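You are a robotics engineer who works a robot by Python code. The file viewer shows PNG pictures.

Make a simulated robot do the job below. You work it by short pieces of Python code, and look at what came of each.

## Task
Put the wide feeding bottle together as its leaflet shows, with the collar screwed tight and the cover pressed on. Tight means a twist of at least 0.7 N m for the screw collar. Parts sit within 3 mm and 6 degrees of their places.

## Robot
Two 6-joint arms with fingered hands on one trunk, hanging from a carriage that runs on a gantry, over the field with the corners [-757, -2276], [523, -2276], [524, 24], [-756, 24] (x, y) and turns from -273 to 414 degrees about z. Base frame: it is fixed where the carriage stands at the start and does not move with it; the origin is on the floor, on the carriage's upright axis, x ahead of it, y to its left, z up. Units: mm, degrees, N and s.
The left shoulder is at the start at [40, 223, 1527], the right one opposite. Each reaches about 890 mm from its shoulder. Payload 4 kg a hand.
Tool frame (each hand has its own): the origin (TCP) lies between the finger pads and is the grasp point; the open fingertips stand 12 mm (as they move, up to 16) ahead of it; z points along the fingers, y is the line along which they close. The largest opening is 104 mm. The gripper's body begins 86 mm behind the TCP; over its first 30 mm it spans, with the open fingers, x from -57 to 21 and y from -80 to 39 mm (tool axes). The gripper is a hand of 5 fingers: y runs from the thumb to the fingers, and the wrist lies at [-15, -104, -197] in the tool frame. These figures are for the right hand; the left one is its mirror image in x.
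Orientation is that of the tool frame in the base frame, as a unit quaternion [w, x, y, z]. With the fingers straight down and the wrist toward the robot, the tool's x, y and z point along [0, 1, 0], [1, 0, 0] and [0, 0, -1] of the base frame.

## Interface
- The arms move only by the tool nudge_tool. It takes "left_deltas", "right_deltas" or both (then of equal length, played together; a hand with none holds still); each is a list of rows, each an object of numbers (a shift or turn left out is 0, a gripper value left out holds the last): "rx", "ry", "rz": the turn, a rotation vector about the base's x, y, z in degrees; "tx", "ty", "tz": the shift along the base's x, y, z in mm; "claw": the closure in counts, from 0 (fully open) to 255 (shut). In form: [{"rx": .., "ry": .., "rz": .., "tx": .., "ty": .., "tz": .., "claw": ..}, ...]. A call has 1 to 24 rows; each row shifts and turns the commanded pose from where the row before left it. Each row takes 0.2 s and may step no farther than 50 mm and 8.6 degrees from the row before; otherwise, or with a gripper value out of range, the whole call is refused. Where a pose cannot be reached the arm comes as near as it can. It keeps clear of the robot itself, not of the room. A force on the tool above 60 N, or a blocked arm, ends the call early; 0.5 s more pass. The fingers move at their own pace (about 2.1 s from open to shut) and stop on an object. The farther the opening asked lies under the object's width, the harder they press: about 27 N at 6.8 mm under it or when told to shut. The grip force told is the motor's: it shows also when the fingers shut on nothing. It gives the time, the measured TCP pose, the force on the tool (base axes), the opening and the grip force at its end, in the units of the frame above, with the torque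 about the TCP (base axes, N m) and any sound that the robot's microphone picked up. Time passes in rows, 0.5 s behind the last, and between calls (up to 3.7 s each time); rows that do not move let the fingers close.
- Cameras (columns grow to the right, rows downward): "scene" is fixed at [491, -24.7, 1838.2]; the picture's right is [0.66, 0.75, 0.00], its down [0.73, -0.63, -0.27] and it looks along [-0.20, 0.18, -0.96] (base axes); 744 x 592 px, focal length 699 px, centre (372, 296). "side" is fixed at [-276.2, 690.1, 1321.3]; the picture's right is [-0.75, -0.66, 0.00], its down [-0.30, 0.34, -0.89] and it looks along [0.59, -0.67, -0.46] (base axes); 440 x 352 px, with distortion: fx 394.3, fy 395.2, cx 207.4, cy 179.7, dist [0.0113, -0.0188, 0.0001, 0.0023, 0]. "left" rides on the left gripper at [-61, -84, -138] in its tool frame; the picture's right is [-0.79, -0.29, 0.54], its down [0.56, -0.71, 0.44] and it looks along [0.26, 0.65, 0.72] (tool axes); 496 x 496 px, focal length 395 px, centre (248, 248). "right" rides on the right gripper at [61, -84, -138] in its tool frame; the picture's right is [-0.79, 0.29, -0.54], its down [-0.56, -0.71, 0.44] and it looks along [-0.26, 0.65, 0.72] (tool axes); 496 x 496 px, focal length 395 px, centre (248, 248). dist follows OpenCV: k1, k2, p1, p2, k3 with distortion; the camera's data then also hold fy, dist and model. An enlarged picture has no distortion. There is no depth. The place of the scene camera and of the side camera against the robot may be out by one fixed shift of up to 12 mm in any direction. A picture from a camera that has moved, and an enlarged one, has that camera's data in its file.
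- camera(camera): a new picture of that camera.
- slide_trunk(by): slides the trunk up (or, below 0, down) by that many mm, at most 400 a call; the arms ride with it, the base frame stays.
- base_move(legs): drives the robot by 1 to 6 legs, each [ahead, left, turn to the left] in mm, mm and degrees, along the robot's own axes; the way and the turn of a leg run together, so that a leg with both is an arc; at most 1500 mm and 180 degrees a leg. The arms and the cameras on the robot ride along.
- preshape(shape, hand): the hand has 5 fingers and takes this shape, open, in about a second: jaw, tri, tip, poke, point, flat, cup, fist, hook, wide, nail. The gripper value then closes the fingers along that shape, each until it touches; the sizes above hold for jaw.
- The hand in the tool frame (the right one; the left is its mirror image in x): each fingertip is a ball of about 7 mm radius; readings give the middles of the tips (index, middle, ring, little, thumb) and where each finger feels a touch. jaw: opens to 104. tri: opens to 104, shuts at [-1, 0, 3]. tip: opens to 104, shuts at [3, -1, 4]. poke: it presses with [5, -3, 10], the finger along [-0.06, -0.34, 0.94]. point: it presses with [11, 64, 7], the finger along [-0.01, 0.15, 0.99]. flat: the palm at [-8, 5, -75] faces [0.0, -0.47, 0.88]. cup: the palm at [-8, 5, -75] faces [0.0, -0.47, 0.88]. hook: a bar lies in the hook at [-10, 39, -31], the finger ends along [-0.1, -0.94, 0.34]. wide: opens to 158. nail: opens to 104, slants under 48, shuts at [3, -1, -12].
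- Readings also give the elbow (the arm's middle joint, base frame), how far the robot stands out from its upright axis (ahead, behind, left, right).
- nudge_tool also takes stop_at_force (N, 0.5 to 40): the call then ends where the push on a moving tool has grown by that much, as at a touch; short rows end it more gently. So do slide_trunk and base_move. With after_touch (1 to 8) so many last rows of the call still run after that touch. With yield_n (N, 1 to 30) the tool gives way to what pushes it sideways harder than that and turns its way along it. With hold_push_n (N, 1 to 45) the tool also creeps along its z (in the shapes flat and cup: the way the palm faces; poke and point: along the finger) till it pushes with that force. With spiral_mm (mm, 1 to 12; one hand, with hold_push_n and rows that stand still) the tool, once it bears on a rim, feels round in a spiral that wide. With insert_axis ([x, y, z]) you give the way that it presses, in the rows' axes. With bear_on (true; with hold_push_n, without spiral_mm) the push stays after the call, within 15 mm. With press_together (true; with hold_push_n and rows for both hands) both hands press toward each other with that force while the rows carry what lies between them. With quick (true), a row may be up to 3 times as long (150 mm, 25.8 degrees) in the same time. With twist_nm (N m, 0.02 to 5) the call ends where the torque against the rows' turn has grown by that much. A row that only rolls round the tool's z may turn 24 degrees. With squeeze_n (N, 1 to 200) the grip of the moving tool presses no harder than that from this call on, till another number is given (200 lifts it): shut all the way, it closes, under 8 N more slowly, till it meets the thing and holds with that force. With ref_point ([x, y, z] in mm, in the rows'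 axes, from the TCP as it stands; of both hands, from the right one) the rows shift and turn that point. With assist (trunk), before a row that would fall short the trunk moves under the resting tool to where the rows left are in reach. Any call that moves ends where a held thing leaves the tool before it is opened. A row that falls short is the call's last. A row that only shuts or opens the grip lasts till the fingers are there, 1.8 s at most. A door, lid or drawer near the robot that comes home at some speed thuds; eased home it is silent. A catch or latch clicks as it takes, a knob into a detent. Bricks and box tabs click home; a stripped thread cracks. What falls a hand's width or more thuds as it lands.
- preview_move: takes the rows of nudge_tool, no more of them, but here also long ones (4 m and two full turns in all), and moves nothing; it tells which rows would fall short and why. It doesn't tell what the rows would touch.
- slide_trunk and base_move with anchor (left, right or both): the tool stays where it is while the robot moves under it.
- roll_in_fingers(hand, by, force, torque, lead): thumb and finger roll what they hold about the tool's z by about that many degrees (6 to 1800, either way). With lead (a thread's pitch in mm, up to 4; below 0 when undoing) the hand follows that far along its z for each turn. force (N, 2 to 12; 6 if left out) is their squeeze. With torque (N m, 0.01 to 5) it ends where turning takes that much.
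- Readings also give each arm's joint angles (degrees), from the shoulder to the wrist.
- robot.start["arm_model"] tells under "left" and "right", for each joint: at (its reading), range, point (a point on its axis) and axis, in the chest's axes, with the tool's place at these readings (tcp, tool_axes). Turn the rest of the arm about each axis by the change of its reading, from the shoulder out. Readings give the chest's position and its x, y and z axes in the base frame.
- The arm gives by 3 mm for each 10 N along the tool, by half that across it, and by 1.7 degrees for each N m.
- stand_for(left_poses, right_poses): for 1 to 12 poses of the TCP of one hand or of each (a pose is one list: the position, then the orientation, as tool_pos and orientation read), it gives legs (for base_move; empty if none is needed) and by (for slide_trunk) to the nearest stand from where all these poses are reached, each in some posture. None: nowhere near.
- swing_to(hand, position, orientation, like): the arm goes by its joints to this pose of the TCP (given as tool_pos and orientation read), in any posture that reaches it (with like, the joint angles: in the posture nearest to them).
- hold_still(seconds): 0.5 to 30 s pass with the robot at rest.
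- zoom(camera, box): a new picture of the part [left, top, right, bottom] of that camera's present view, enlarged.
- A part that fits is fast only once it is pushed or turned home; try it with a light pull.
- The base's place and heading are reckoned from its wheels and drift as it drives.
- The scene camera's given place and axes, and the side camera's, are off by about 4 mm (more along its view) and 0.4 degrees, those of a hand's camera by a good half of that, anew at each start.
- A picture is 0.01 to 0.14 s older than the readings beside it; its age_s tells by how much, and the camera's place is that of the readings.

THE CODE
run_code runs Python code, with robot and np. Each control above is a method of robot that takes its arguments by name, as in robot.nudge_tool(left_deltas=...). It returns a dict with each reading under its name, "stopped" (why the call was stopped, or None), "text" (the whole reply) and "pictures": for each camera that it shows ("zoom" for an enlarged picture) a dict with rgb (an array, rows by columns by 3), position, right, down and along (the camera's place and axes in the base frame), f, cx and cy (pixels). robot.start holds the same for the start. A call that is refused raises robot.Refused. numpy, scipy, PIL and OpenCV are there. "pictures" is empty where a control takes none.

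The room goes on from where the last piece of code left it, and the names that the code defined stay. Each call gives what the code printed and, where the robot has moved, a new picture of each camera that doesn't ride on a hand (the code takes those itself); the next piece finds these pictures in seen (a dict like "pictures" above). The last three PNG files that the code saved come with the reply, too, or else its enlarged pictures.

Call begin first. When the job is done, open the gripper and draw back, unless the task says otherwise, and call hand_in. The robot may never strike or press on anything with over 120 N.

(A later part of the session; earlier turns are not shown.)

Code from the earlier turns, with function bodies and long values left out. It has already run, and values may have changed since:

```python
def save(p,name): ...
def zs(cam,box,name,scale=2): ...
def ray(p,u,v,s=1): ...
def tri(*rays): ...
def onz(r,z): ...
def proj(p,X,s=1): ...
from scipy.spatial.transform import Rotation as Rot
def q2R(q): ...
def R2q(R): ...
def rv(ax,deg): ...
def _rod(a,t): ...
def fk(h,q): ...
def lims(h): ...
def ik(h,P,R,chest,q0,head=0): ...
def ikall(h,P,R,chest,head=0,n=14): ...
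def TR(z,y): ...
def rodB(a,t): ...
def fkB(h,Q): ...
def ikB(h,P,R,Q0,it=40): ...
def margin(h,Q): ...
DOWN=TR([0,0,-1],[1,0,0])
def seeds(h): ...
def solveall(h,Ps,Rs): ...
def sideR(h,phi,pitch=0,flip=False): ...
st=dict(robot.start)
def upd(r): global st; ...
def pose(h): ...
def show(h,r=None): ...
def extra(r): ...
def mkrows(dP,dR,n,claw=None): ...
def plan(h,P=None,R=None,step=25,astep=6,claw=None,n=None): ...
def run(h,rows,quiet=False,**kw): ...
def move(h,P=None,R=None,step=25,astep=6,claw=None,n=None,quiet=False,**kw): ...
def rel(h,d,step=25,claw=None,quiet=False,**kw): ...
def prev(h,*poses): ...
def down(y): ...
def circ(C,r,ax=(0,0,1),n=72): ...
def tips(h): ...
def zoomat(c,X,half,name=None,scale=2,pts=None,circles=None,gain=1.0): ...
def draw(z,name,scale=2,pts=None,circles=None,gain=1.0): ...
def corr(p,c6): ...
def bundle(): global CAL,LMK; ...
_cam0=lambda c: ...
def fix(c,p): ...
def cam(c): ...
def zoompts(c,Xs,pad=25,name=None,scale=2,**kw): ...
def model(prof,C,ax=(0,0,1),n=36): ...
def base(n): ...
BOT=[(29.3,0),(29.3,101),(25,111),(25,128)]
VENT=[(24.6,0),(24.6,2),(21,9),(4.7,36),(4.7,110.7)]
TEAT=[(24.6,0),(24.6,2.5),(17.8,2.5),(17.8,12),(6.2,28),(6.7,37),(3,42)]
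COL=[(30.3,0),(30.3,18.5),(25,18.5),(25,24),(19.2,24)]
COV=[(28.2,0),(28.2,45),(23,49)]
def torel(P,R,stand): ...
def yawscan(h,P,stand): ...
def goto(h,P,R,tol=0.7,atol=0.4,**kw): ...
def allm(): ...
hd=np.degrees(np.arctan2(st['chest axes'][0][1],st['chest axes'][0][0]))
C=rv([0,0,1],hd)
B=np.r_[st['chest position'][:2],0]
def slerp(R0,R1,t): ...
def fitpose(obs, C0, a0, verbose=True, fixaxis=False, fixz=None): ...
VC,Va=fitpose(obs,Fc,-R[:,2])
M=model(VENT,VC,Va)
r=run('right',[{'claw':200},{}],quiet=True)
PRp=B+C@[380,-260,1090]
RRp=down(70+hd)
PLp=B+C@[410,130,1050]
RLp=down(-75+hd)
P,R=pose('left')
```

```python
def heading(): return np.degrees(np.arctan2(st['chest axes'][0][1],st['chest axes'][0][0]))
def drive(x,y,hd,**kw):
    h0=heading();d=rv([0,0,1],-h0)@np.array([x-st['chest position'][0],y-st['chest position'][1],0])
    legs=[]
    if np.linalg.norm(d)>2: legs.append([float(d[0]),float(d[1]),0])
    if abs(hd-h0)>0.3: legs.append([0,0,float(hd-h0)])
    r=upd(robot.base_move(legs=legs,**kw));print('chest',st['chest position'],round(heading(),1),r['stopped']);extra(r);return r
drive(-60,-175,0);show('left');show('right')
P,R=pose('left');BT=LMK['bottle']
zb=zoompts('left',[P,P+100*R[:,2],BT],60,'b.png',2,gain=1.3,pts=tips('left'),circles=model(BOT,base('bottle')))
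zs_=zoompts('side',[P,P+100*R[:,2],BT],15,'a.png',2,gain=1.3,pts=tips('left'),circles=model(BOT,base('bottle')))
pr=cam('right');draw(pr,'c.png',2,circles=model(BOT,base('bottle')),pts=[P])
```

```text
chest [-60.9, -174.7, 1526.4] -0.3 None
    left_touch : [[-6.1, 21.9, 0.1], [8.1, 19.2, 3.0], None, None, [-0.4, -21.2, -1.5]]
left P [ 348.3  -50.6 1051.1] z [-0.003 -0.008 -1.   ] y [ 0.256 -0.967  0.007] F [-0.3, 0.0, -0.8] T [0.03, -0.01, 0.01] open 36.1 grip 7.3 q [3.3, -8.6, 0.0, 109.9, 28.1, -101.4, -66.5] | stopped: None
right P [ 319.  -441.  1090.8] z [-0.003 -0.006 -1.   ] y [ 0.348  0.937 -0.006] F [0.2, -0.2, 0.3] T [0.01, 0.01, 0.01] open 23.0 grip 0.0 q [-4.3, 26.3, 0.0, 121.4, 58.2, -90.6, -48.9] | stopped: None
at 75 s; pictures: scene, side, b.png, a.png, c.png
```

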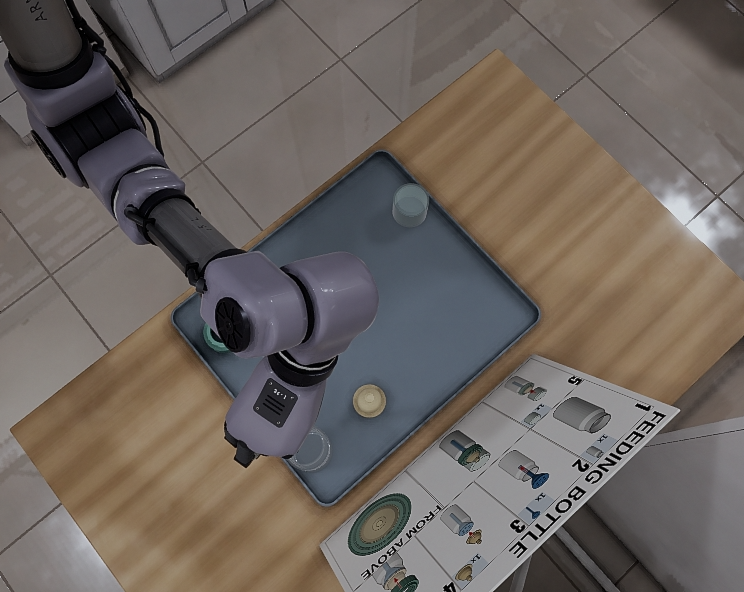

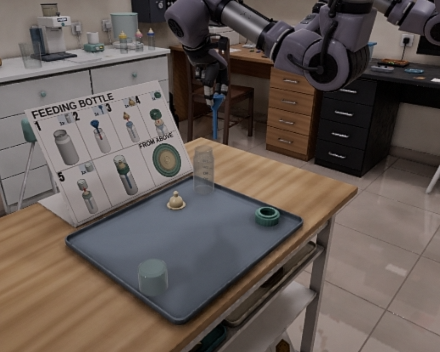

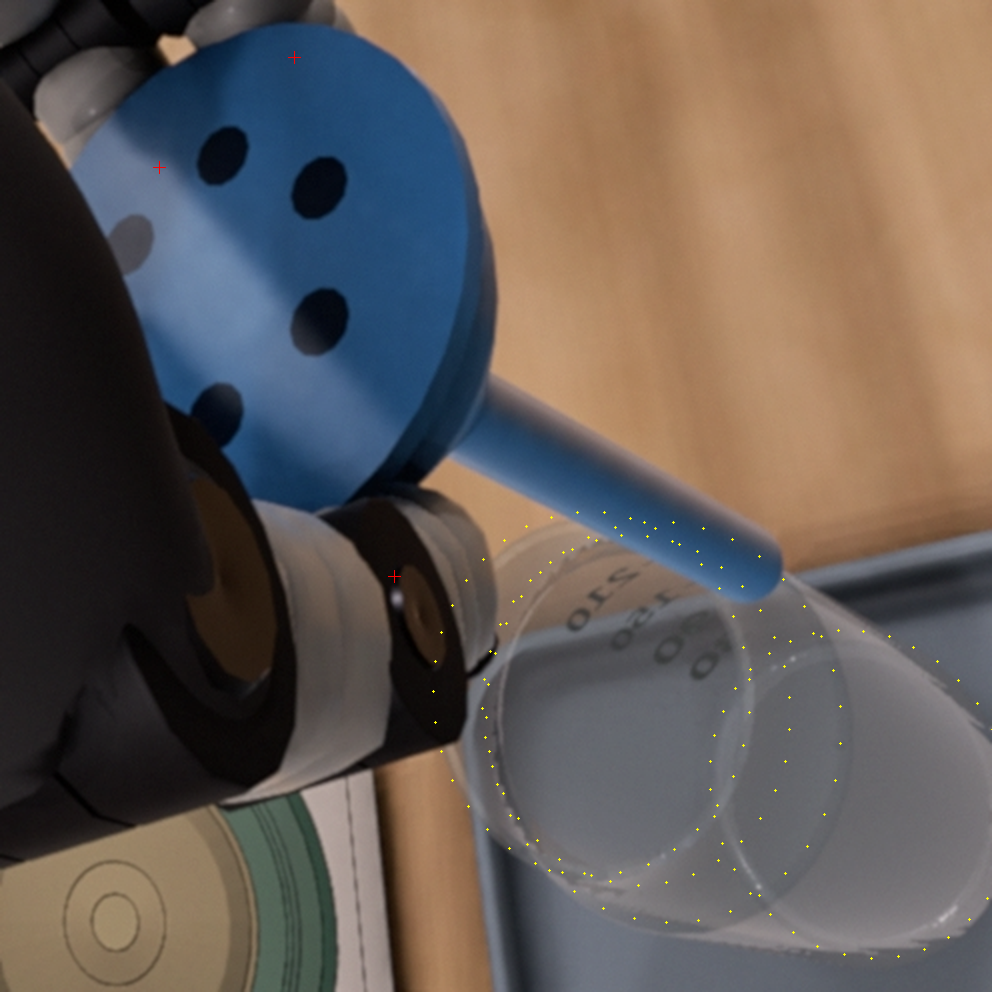

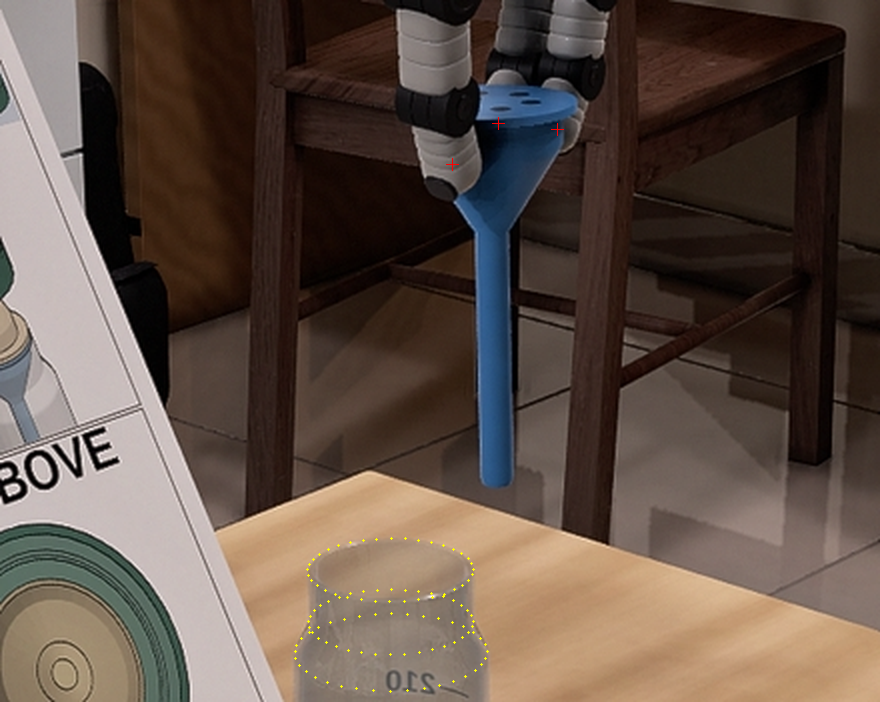

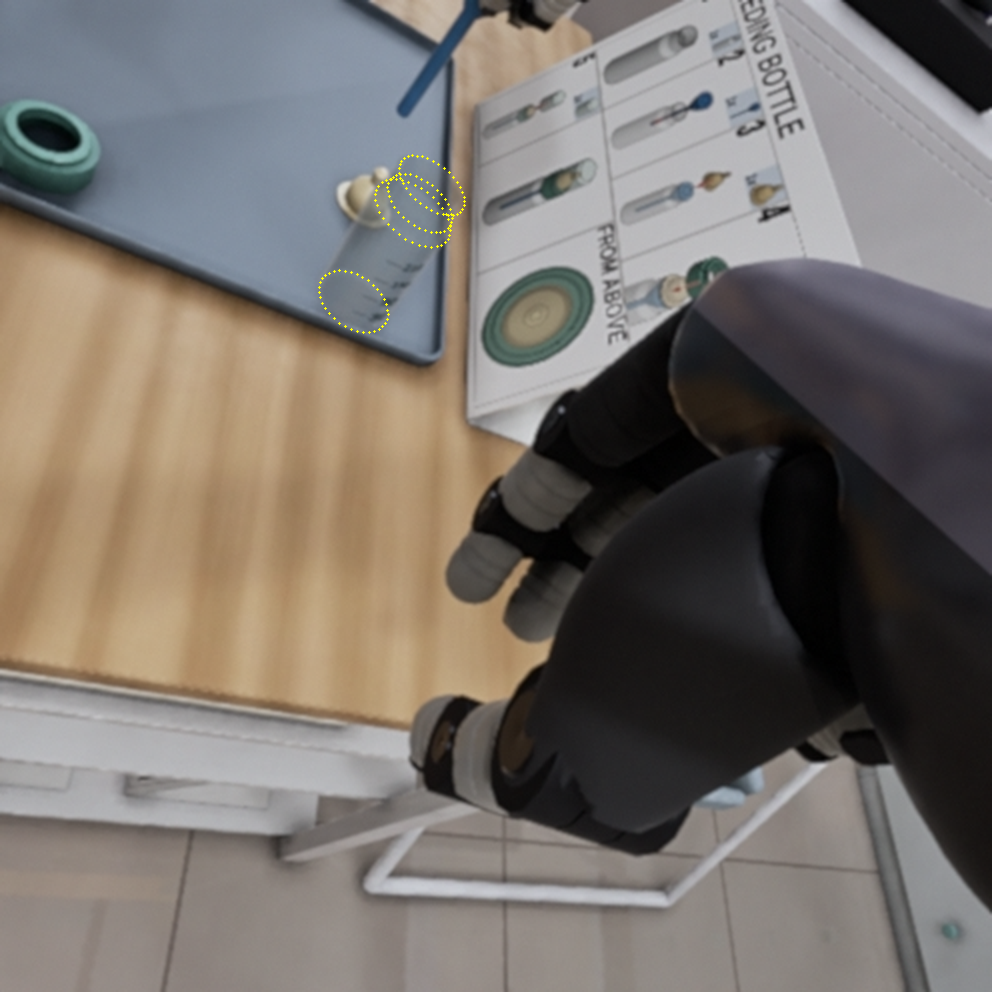

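```python
Rv=rv([0,0,1],60)@rv([0,1,0],-15)@DOWN
prev('right',([310,-330,950],Rv))
move('right',[310,-330,950],Rv)
P,R=pose('left')
zs_=zoompts('side',[P,P+100*R[:,2],BT],15,'a.png',2,gain=1.3,circles=model(BOT,base('bottle')))
zc=zoompts('right',[P,P+100*R[:,2],BT],40,'c.png',2,gain=1.2,circles=model(BOT,base('bottle')),pts=tips('left'))
```

```text
every row is in reach
right fingertips at the last pose, as now bent (base frame): [[313.0, -310.0, 951.0], [327.0, -319.0, 950.0], [321.0, -361.0, 1001.0], [333.0, -373.0, 1007.0], [301.0, -345.0, 942.0]]
right P [ 307.8 -330.7  949.3] z [ 0.124  0.219 -0.968] y [0.483 0.839 0.252] F [-0.1, 0.9, 0.0] T [-0.03, 0.0, -0.04] open 23.0 grip 0.0 q [-11.8, 5.0, 0.0, 102.7, 52.0, -67.0, -69.1] | stopped: None
    left_touch : [[-6.1, 20.8, 0.2], [8.2, 18.9, 2.1], None, None, [-0.2, -21.1, -1.4]]
    right joints allow a turn about the tool's z of : [50.0, -80.0]
at 77 s; pictures: scene, side, a.png, c.png
```

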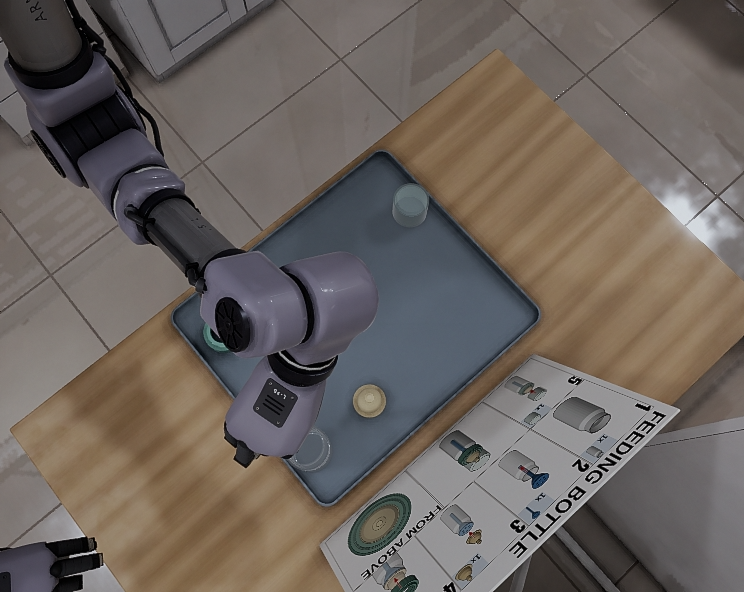

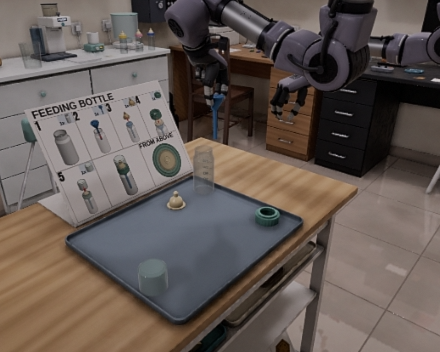

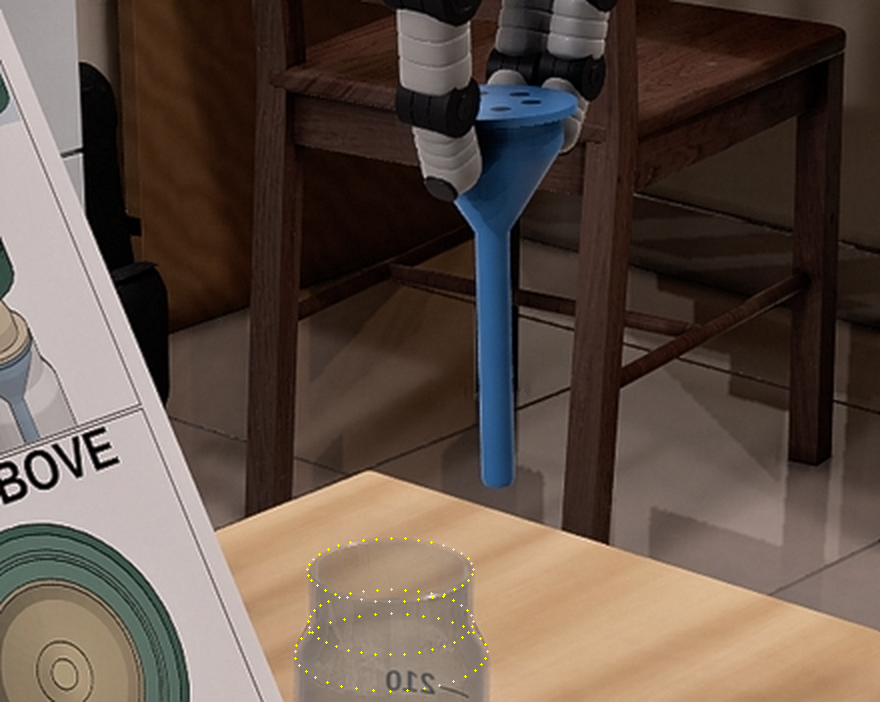

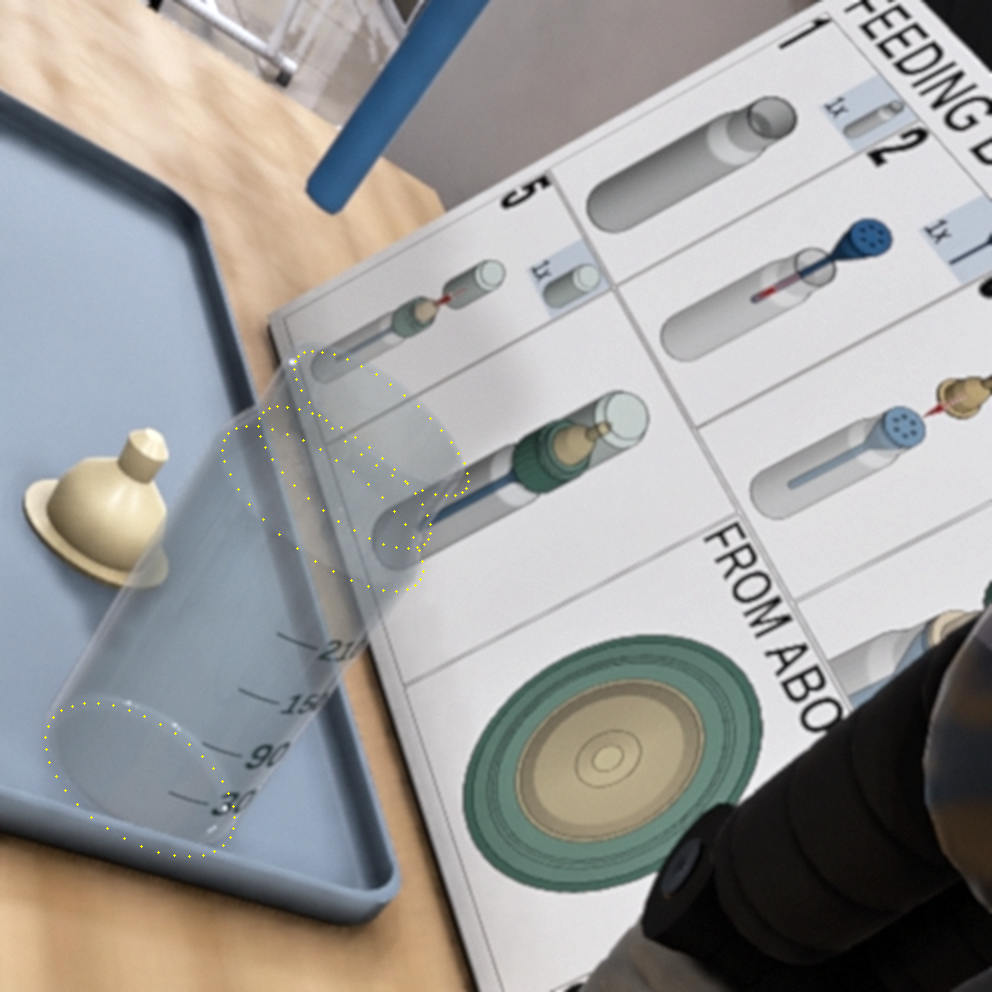

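```python
obs=[(zs_,2,24.6,0,[(579,104),(510,85),(550,89)]),(zs_,2,0,110.7,[(497,481)]),(zs_,2,0,36,[(492,232)]),(zc,2,0,110.7,[(322,200)]),(zb,2,0,0,[(221,281)]),(zb,2,0,110.7,[(754,572)])]
VC,Va=fitpose(obs,P+[0,0,10],[0,0,-1])
P,R=pose('left');vC=R.T@(VC-P);va=R.T@Va;print(vC,np.array2string(va,precision=3))
def align(a,b):
    ax=np.cross(a,b);s=np.linalg.norm(ax)
    return np.eye(3) if s<1e-9 else Rot.from_rotvec(ax/s*np.arctan2(s,a@b)).as_matrix()
Rn=align(Va,np.array([0,0,-1.]))@R
Pn=np.array([BT[0],BT[1],BT[2]+135])-Rn@vC
print(Pn,Rn[:,2]);prev('left',(Pn,Rn),(Pn-[0,0,125],Rn))
```

```text
C [ 348.7  -49.9 1060.9] axis [-0.059  0.037 -0.998] rms 0.67 max 1.46
[ 0.5 -0.9 -9.7] [-0.044 -0.061  0.997]
[ 383.5  -46.9 1037.9] [ 0.1 -0.  -1. ]
every row is in reach
left fingertips at the last pose, as now bent (base frame): [[383.0, -73.0, 910.0], [400.0, -68.0, 911.0], [406.0, -33.0, 979.0], [420.0, -26.0, 985.0], [378.0, -23.0, 909.0]]
at 77 s; pictures: scene, side
```

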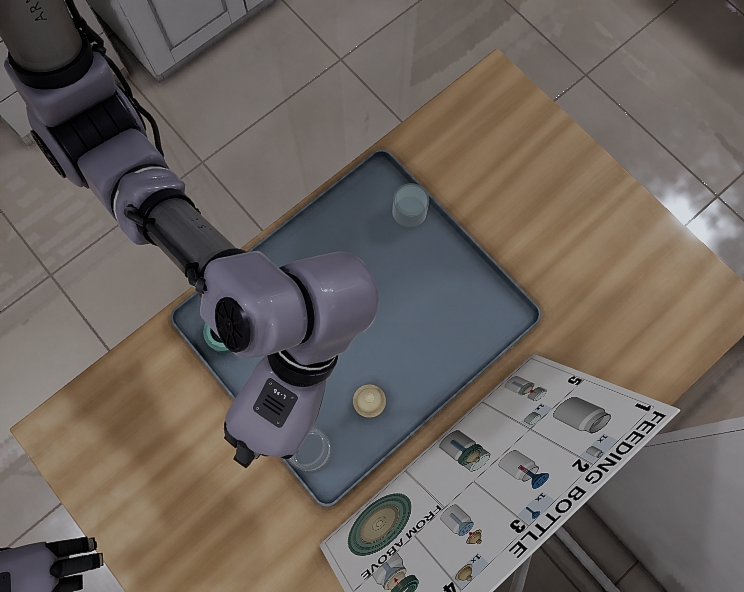

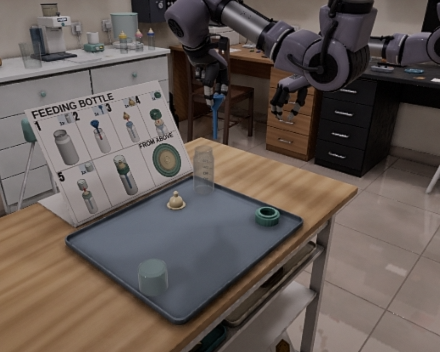

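```python
goto('left',Pn,Rn,step=12)
move('left',Pn-[0,0,90],Rn,step=10,stop_at_force=3)
P,R=pose('left');M=model(VENT,P+R@vC,R@va)+model(BOT,base('bottle'))
zs_=zoompts('side',[P,P+100*R[:,2],BT],12,'a.png',2,gain=1.3,circles=M)
zc=zoompts('right',[P,P+100*R[:,2],BT],30,'c.png',2,gain=1.2,circles=M,pts=tips('left'))
```

```text
left P [ 384.3  -47.1 1035.9] z [ 0.055 -0.051 -0.997] y [ 0.26  -0.964  0.064] F [0.2, -0.2, -0.1] T [0.0, -0.02, -0.03] open 36.5 grip 6.5 q [6.1, -5.0, 0.0, 103.5, 33.4, -94.2, -68.1] | stopped: None
    left_touch : [[-5.5, 20.7, -0.2], [7.5, 19.3, 2.7], None, None, [0.6, -20.3, -1.4]]
    left joints allow a turn about the tool's z of : [40.0, -30.0]
left P [383.  -45.4 948.1] z [ 0.06  -0.047 -0.997] y [ 0.25  -0.966  0.06 ] F [0.8, 0.4, 0.0] T [0.0, 0.02, -0.03] open 36.3 grip 6.6 q [6.0, -3.9, 0.0, 87.7, 34.6, -81.1, -77.6] | stopped: None
    left_touch : [[-6.2, 20.7, 0.8], [8.2, 19.1, 2.1], None, None, [0.0, -20.8, -1.4]]
    left joints allow a turn about the tool's z of : [100.0, -40.0]
at 84 s; pictures: scene, side, a.png, c.png
```

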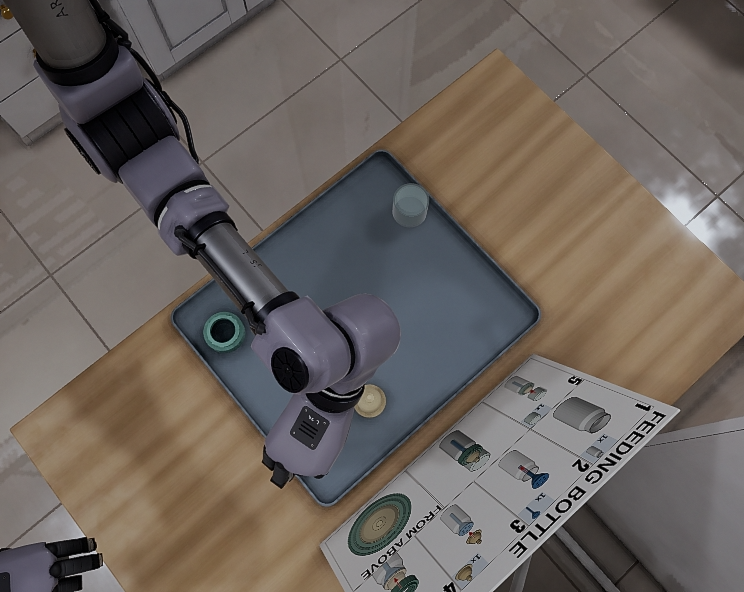

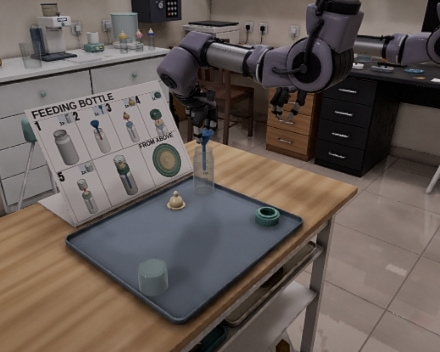

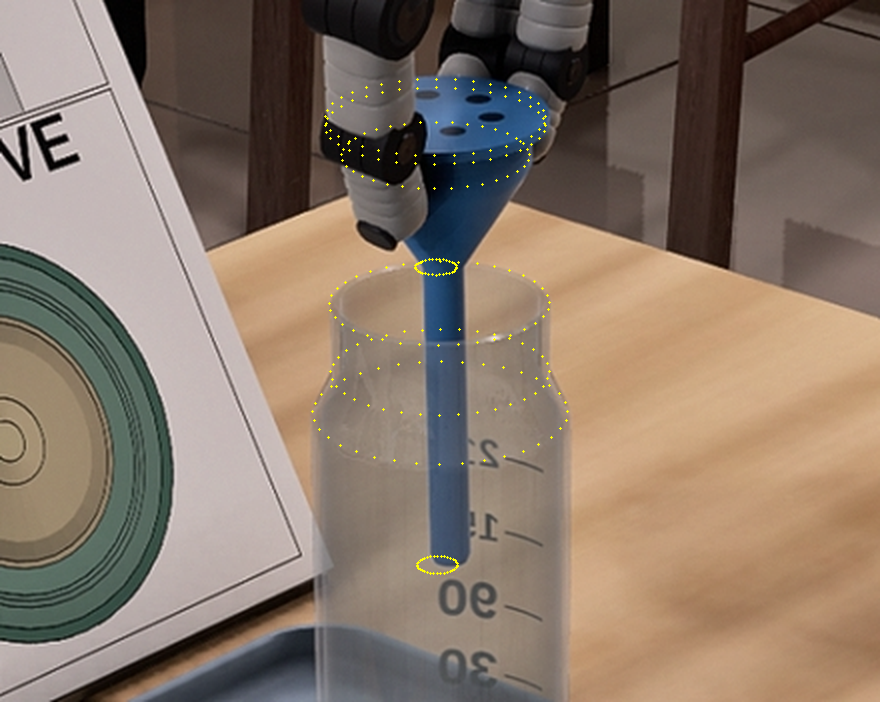

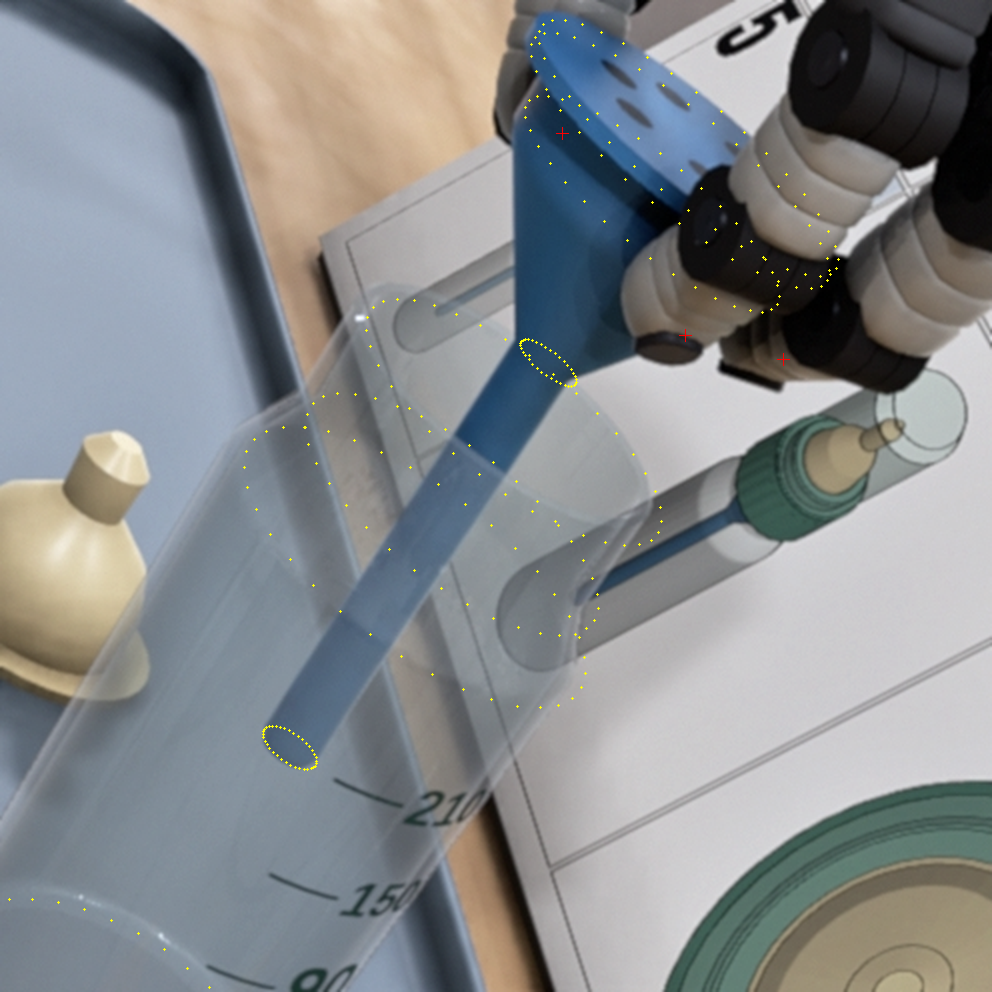

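```python
r=rel('left',[0,0,-22],step=3,stop_at_force=1.5)
print(tips('left'))
P,R=pose('left')
zs_=zoompts('side',[P,P+60*R[:,2],BT],12,'a.png',2,gain=1.3)
zc=zoompts('right',[P,P+60*R[:,2],BT],40,'c.png',2,gain=1.2)
```

```text
left P [381.1 -47.2 925.2] z [ 0.06  -0.047 -0.997] y [ 0.25  -0.966  0.06 ] F [-1.0, -0.3, -0.6] T [-0.02, 0.02, -0.02] open 36.7 grip 7.0 q [6.7, -3.7, 0.0, 82.9, 35.4, -77.7, -80.0] | stopped: None
    left_touch : [[-6.3, 20.6, 0.5], [7.8, 19.1, 2.9], None, None, [0.1, -19.8, -0.9]]
    left joints allow a turn about the tool's z of : [110.0, -40.0]
[[380.  -74.2 922.4]
 [396.4 -67.4 923.2]
 [402.2 -33.3 990.1]
 [417.  -25.9 998.1]
 [375.3 -23.6 921.8]]
at 86 s; pictures: scene, side, a.png, c.png
```

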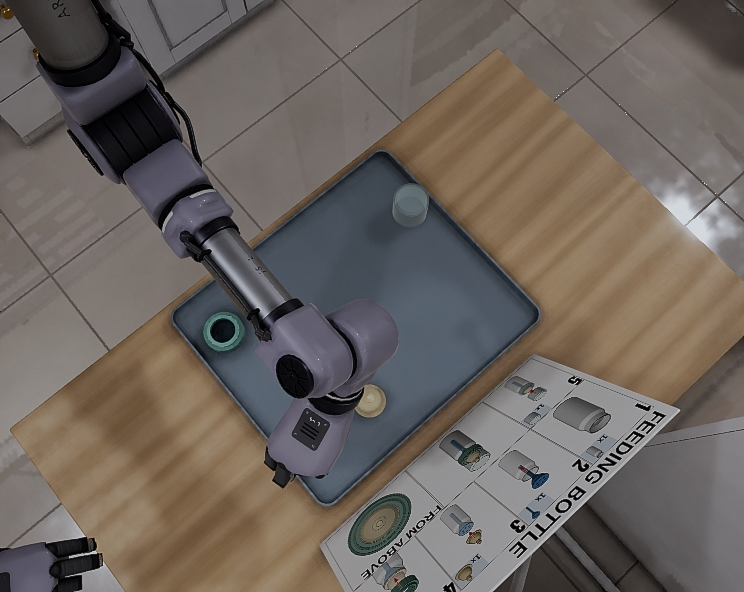

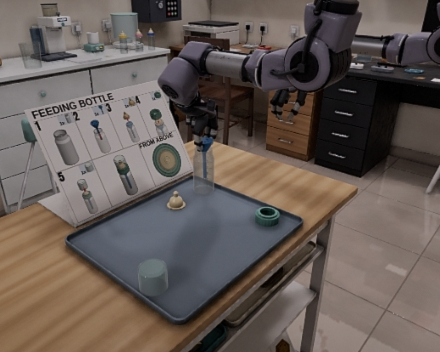

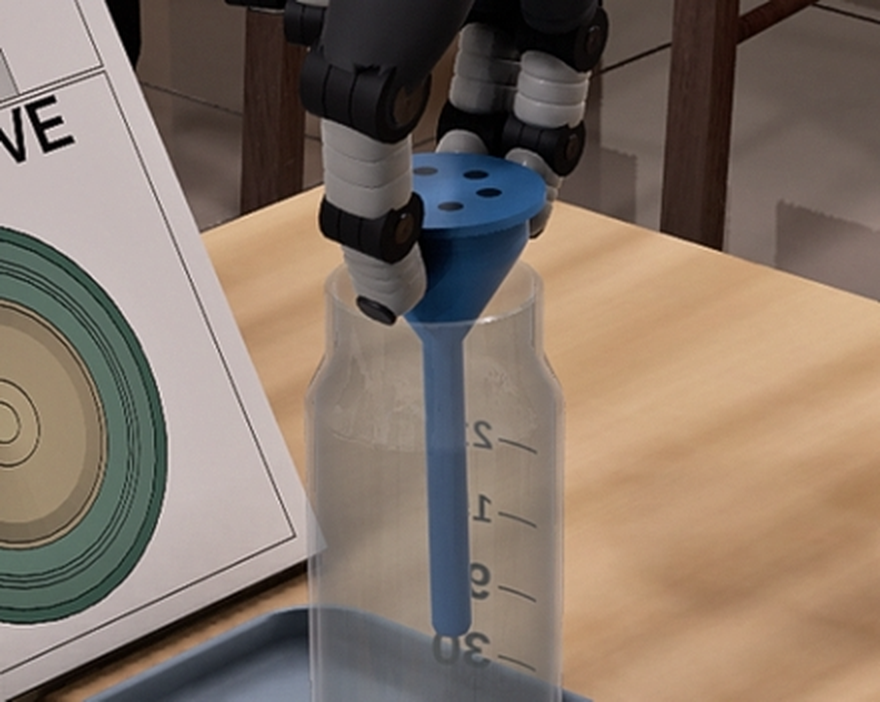

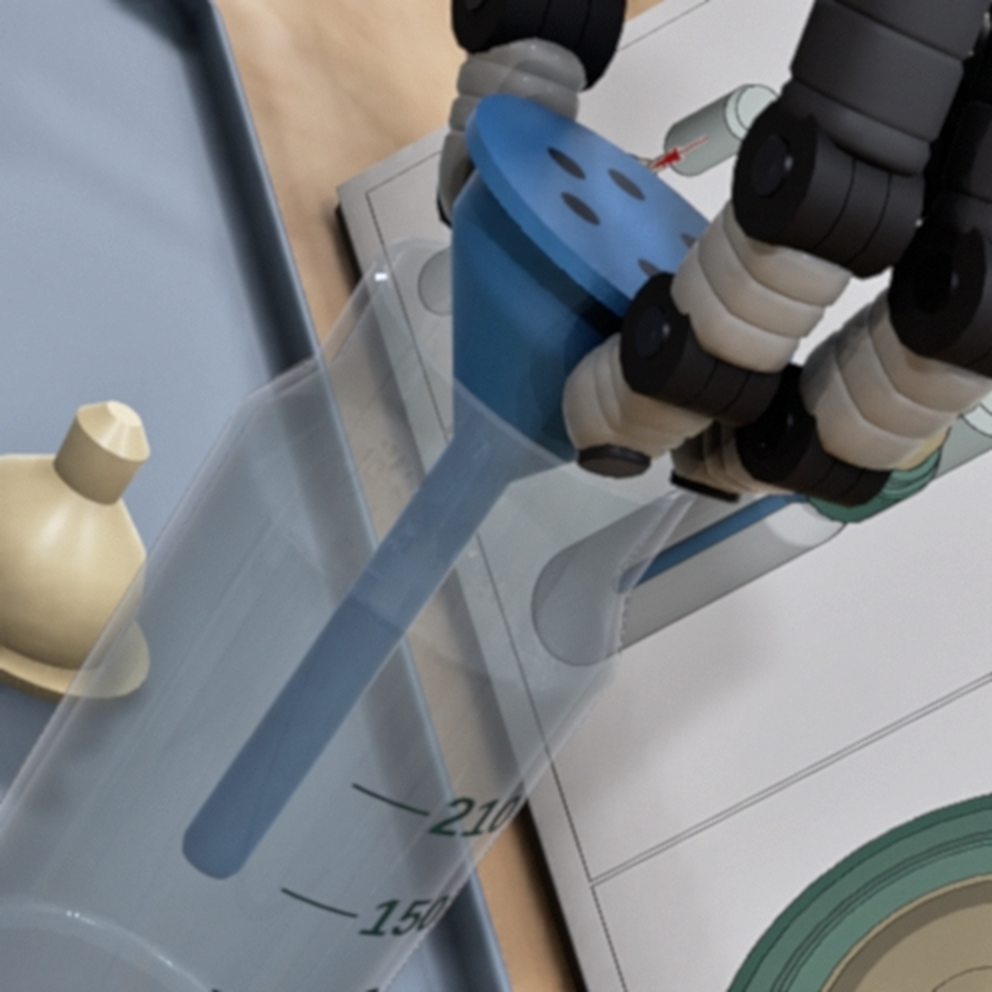

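```python
rel('left',[1.4,1.2,-0.5],quiet=True)
for c in [148,138,128]:
    r=run('left',[{'claw':c},{}],quiet=True);print(c,st['left_opening'],r.get('left_touch'),{k:v for k,v in r.items() if 'sound' in k or 'heard' in k})
zs_=zoompts('side',[P,P+60*R[:,2],BT],12,'a.png',2,gain=1.3)
zc=zoompts('right',[P,P+60*R[:,2],BT],40,'c.png',2,gain=1.2)
```

```text
148 41.7 None {}
138 44.8 None {}
128 50.4 None {}
at 89 s; pictures: scene, side, a.png, c.png
```

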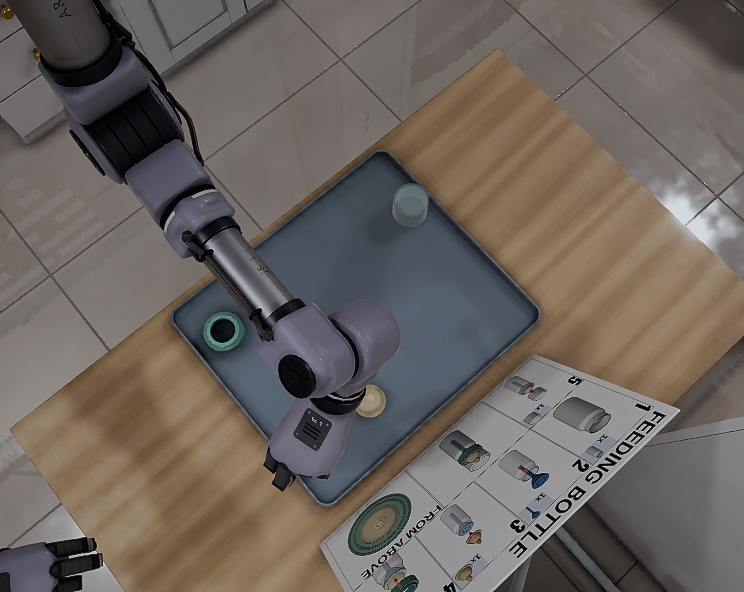

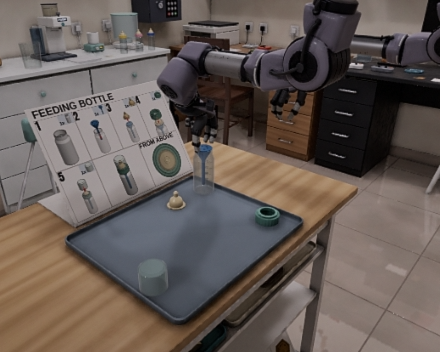

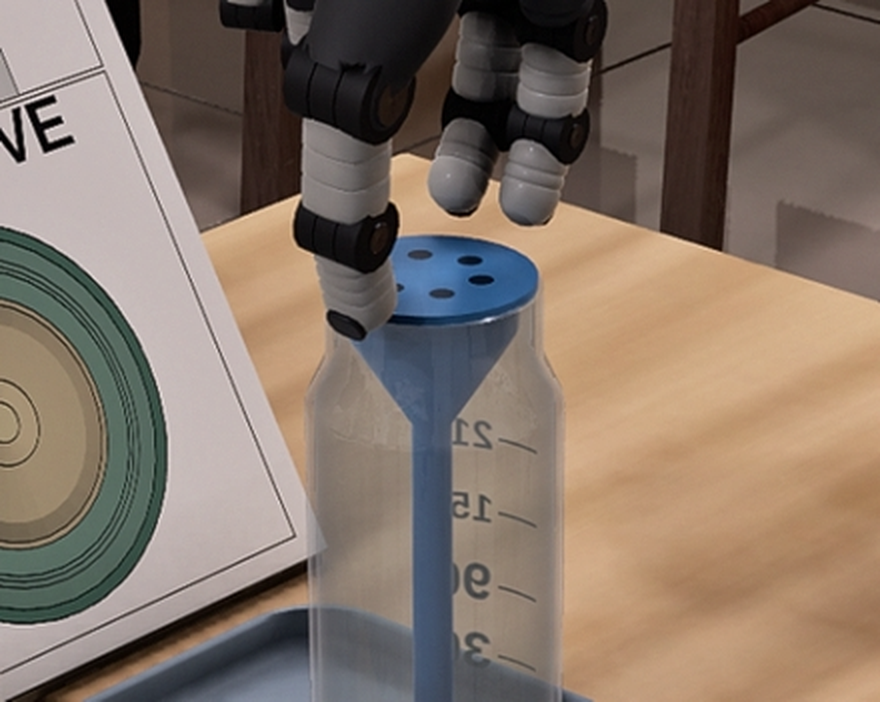

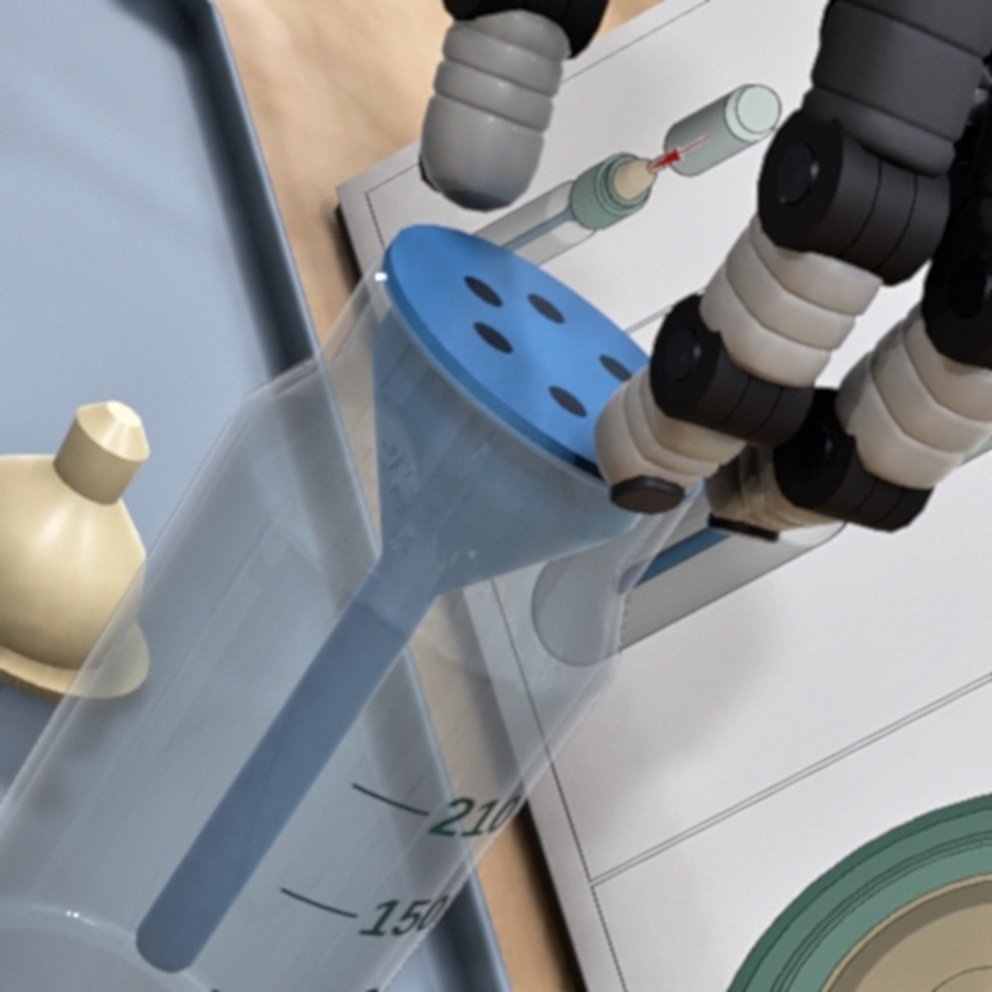

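```python
rel('left',[0,0,50],step=12,quiet=True)
T=LMK['teat'];Rt=down(-60)
prev('left',([T[0],T[1],975],Rt),([T[0],T[1],798],Rt))
move('left',[T[0],T[1],975],Rt,claw=125,quiet=True)
goto('left',np.array([T[0],T[1],845]),Rt)
def allm(): return model(BOT,base('bottle'))+model(TEAT,base('teat'))+model(COL,base('collar'))+model(COV,base('cover'))
P,R=pose('left')
zb=zoompts('left',[P,base('teat')],70,'b.png',2,gain=1.3,pts=tips('left'),circles=allm())
zs_=zoompts('side',[P,base('teat')],12,'a.png',2,gain=1.3,pts=tips('left'),circles=allm())
```

```text
every row is in reach
left fingertips at the last pose, as now bent (base frame): [[391.0, 34.0, 793.0], [407.0, 43.0, 793.0], [401.0, 85.0, 853.0], [414.0, 95.0, 859.0], [365.0, 96.0, 795.0]]
left P [382.   65.1 845.4] z [-0.004 -0.001 -1.   ] y [ 0.5   -0.866 -0.001] F [-0.1, -0.5, -0.4] T [-0.03, -0.03, -0.01] open 52.3 grip 0.2 q [10.2, 8.0, 0.0, 62.9, 46.2, -61.1, -78.7] | stopped: None
    left joints allow a turn about the tool's z of : [40.0, -130.0]
at 95 s; pictures: scene, side, b.png, a.png
```

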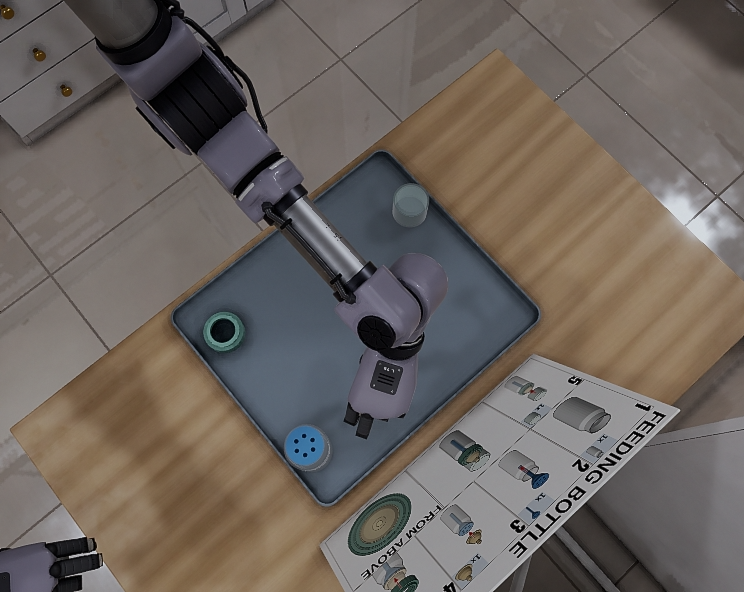

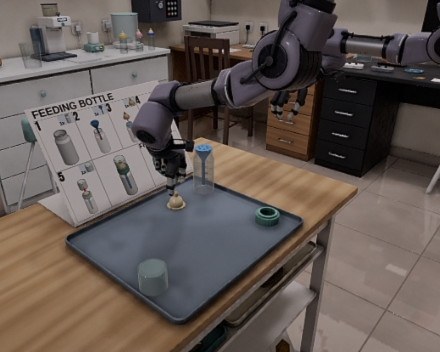

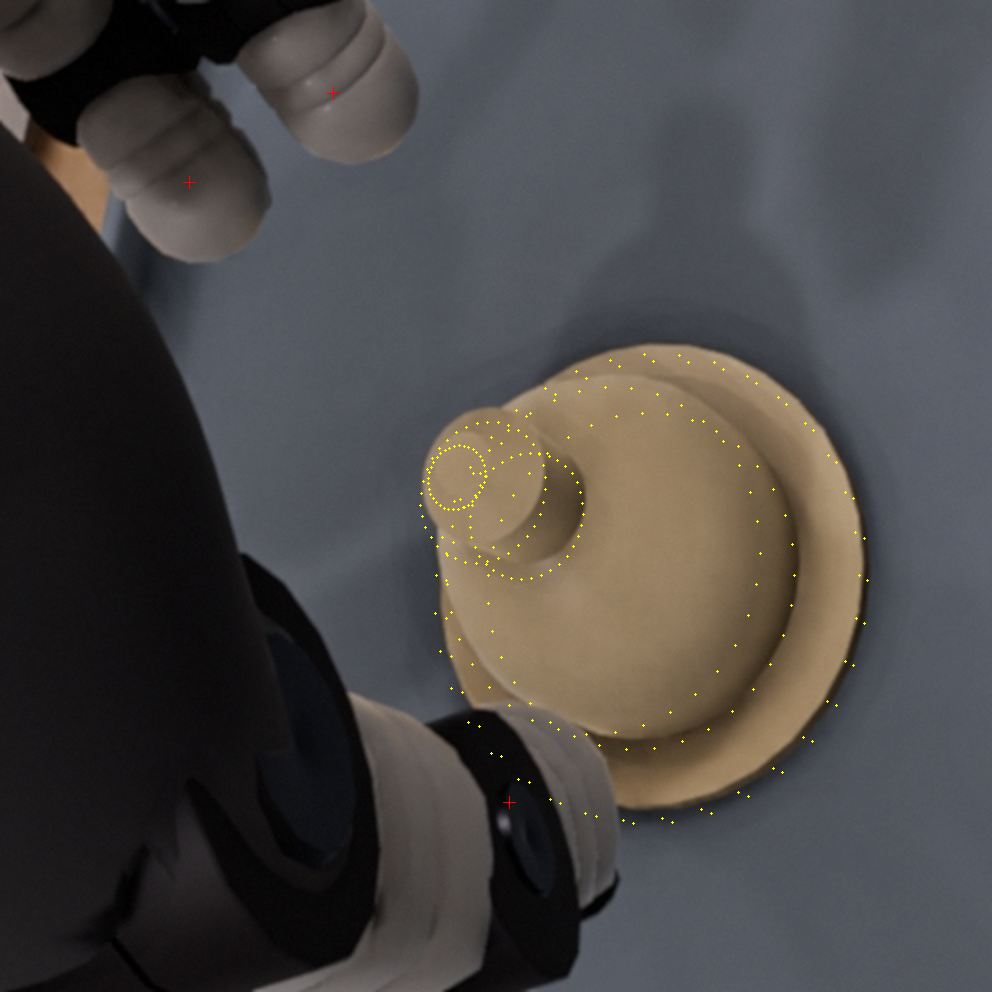

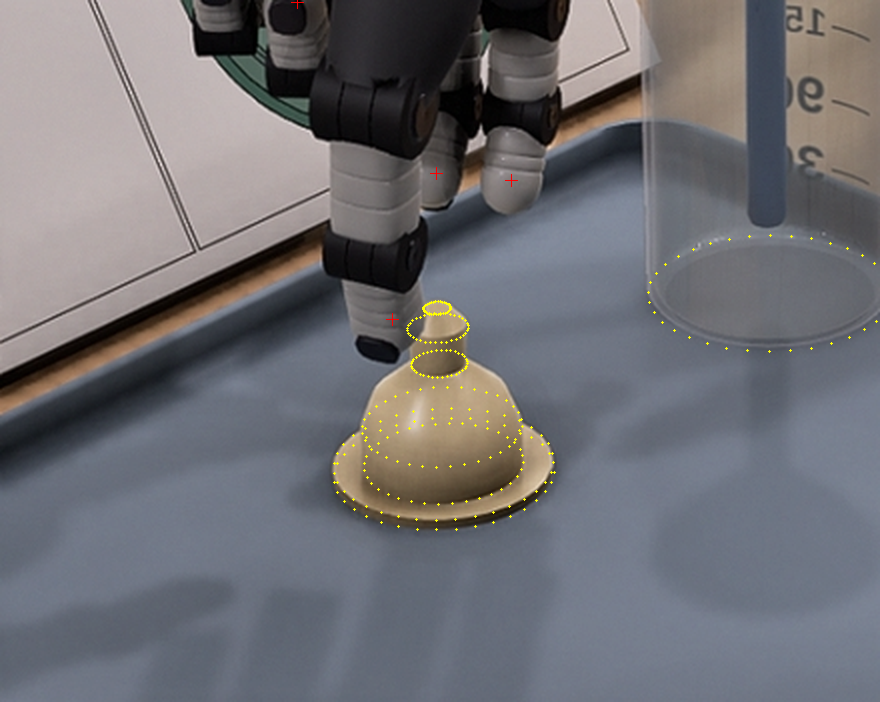

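```python
rel('left',R[:,1]*0.5+[0,0,-46],step=6,stop_at_force=2.5)
run('left',[{'claw':150},{}],quiet=True)
r=run('left',[{'claw':255},{},{}],squeeze_n=6);print(st['left_fingertips'])
P,R=pose('left')
zb=zoompts('left',[P,base('teat')],90,'b.png',2,gain=1.3,pts=tips('left'),circles=allm())
zs_=zoompts('side',[P,base('teat')],12,'a.png',2,gain=1.3,pts=tips('left'),circles=allm())
```

```text
left P [380.2  66.6 798.1] z [-0.004 -0.001 -1.   ] y [ 0.5   -0.866 -0.001] F [0.2, -0.2, -0.1] T [-0.02, 0.03, 0.01] open 52.3 grip 0.1 q [18.4, 7.4, 0.0, 41.6, 51.8, -52.7, -90.9] | stopped: None
    left joints allow a turn about the tool's z of : [10.0, -50.0]
left P [380.3  66.5 798.4] z [-0.004  0.001 -1.   ] y [ 0.5   -0.866 -0.003] F [-0.3, 0.2, 1.1] T [0.05, 0.02, -0.02] open 27.2 grip 5.5 q [18.3, 7.3, 0.0, 41.9, 51.6, -52.8, -90.7] | stopped: None
    left_mean force : [0.09, -0.2, 0.32]
    left_touch : [[-5.9, 15.7, 3.9], [7.5, 15.9, 3.9], None, None, [0.2, -17.4, 3.6]]
    right_mean force : [-0.07, -0.02, -0.22]
    left joints allow a turn about the tool's z of : [10.0, -50.0]
[[-6.1, 20.2, 3.7], [9.4, 21.0, 4.1], [26.9, -5.8, -63.1], [41.2, -9.4, -68.2], [-0.2, -23.2, 3.1]]
at 100 s; pictures: scene, side, b.png, a.png
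```

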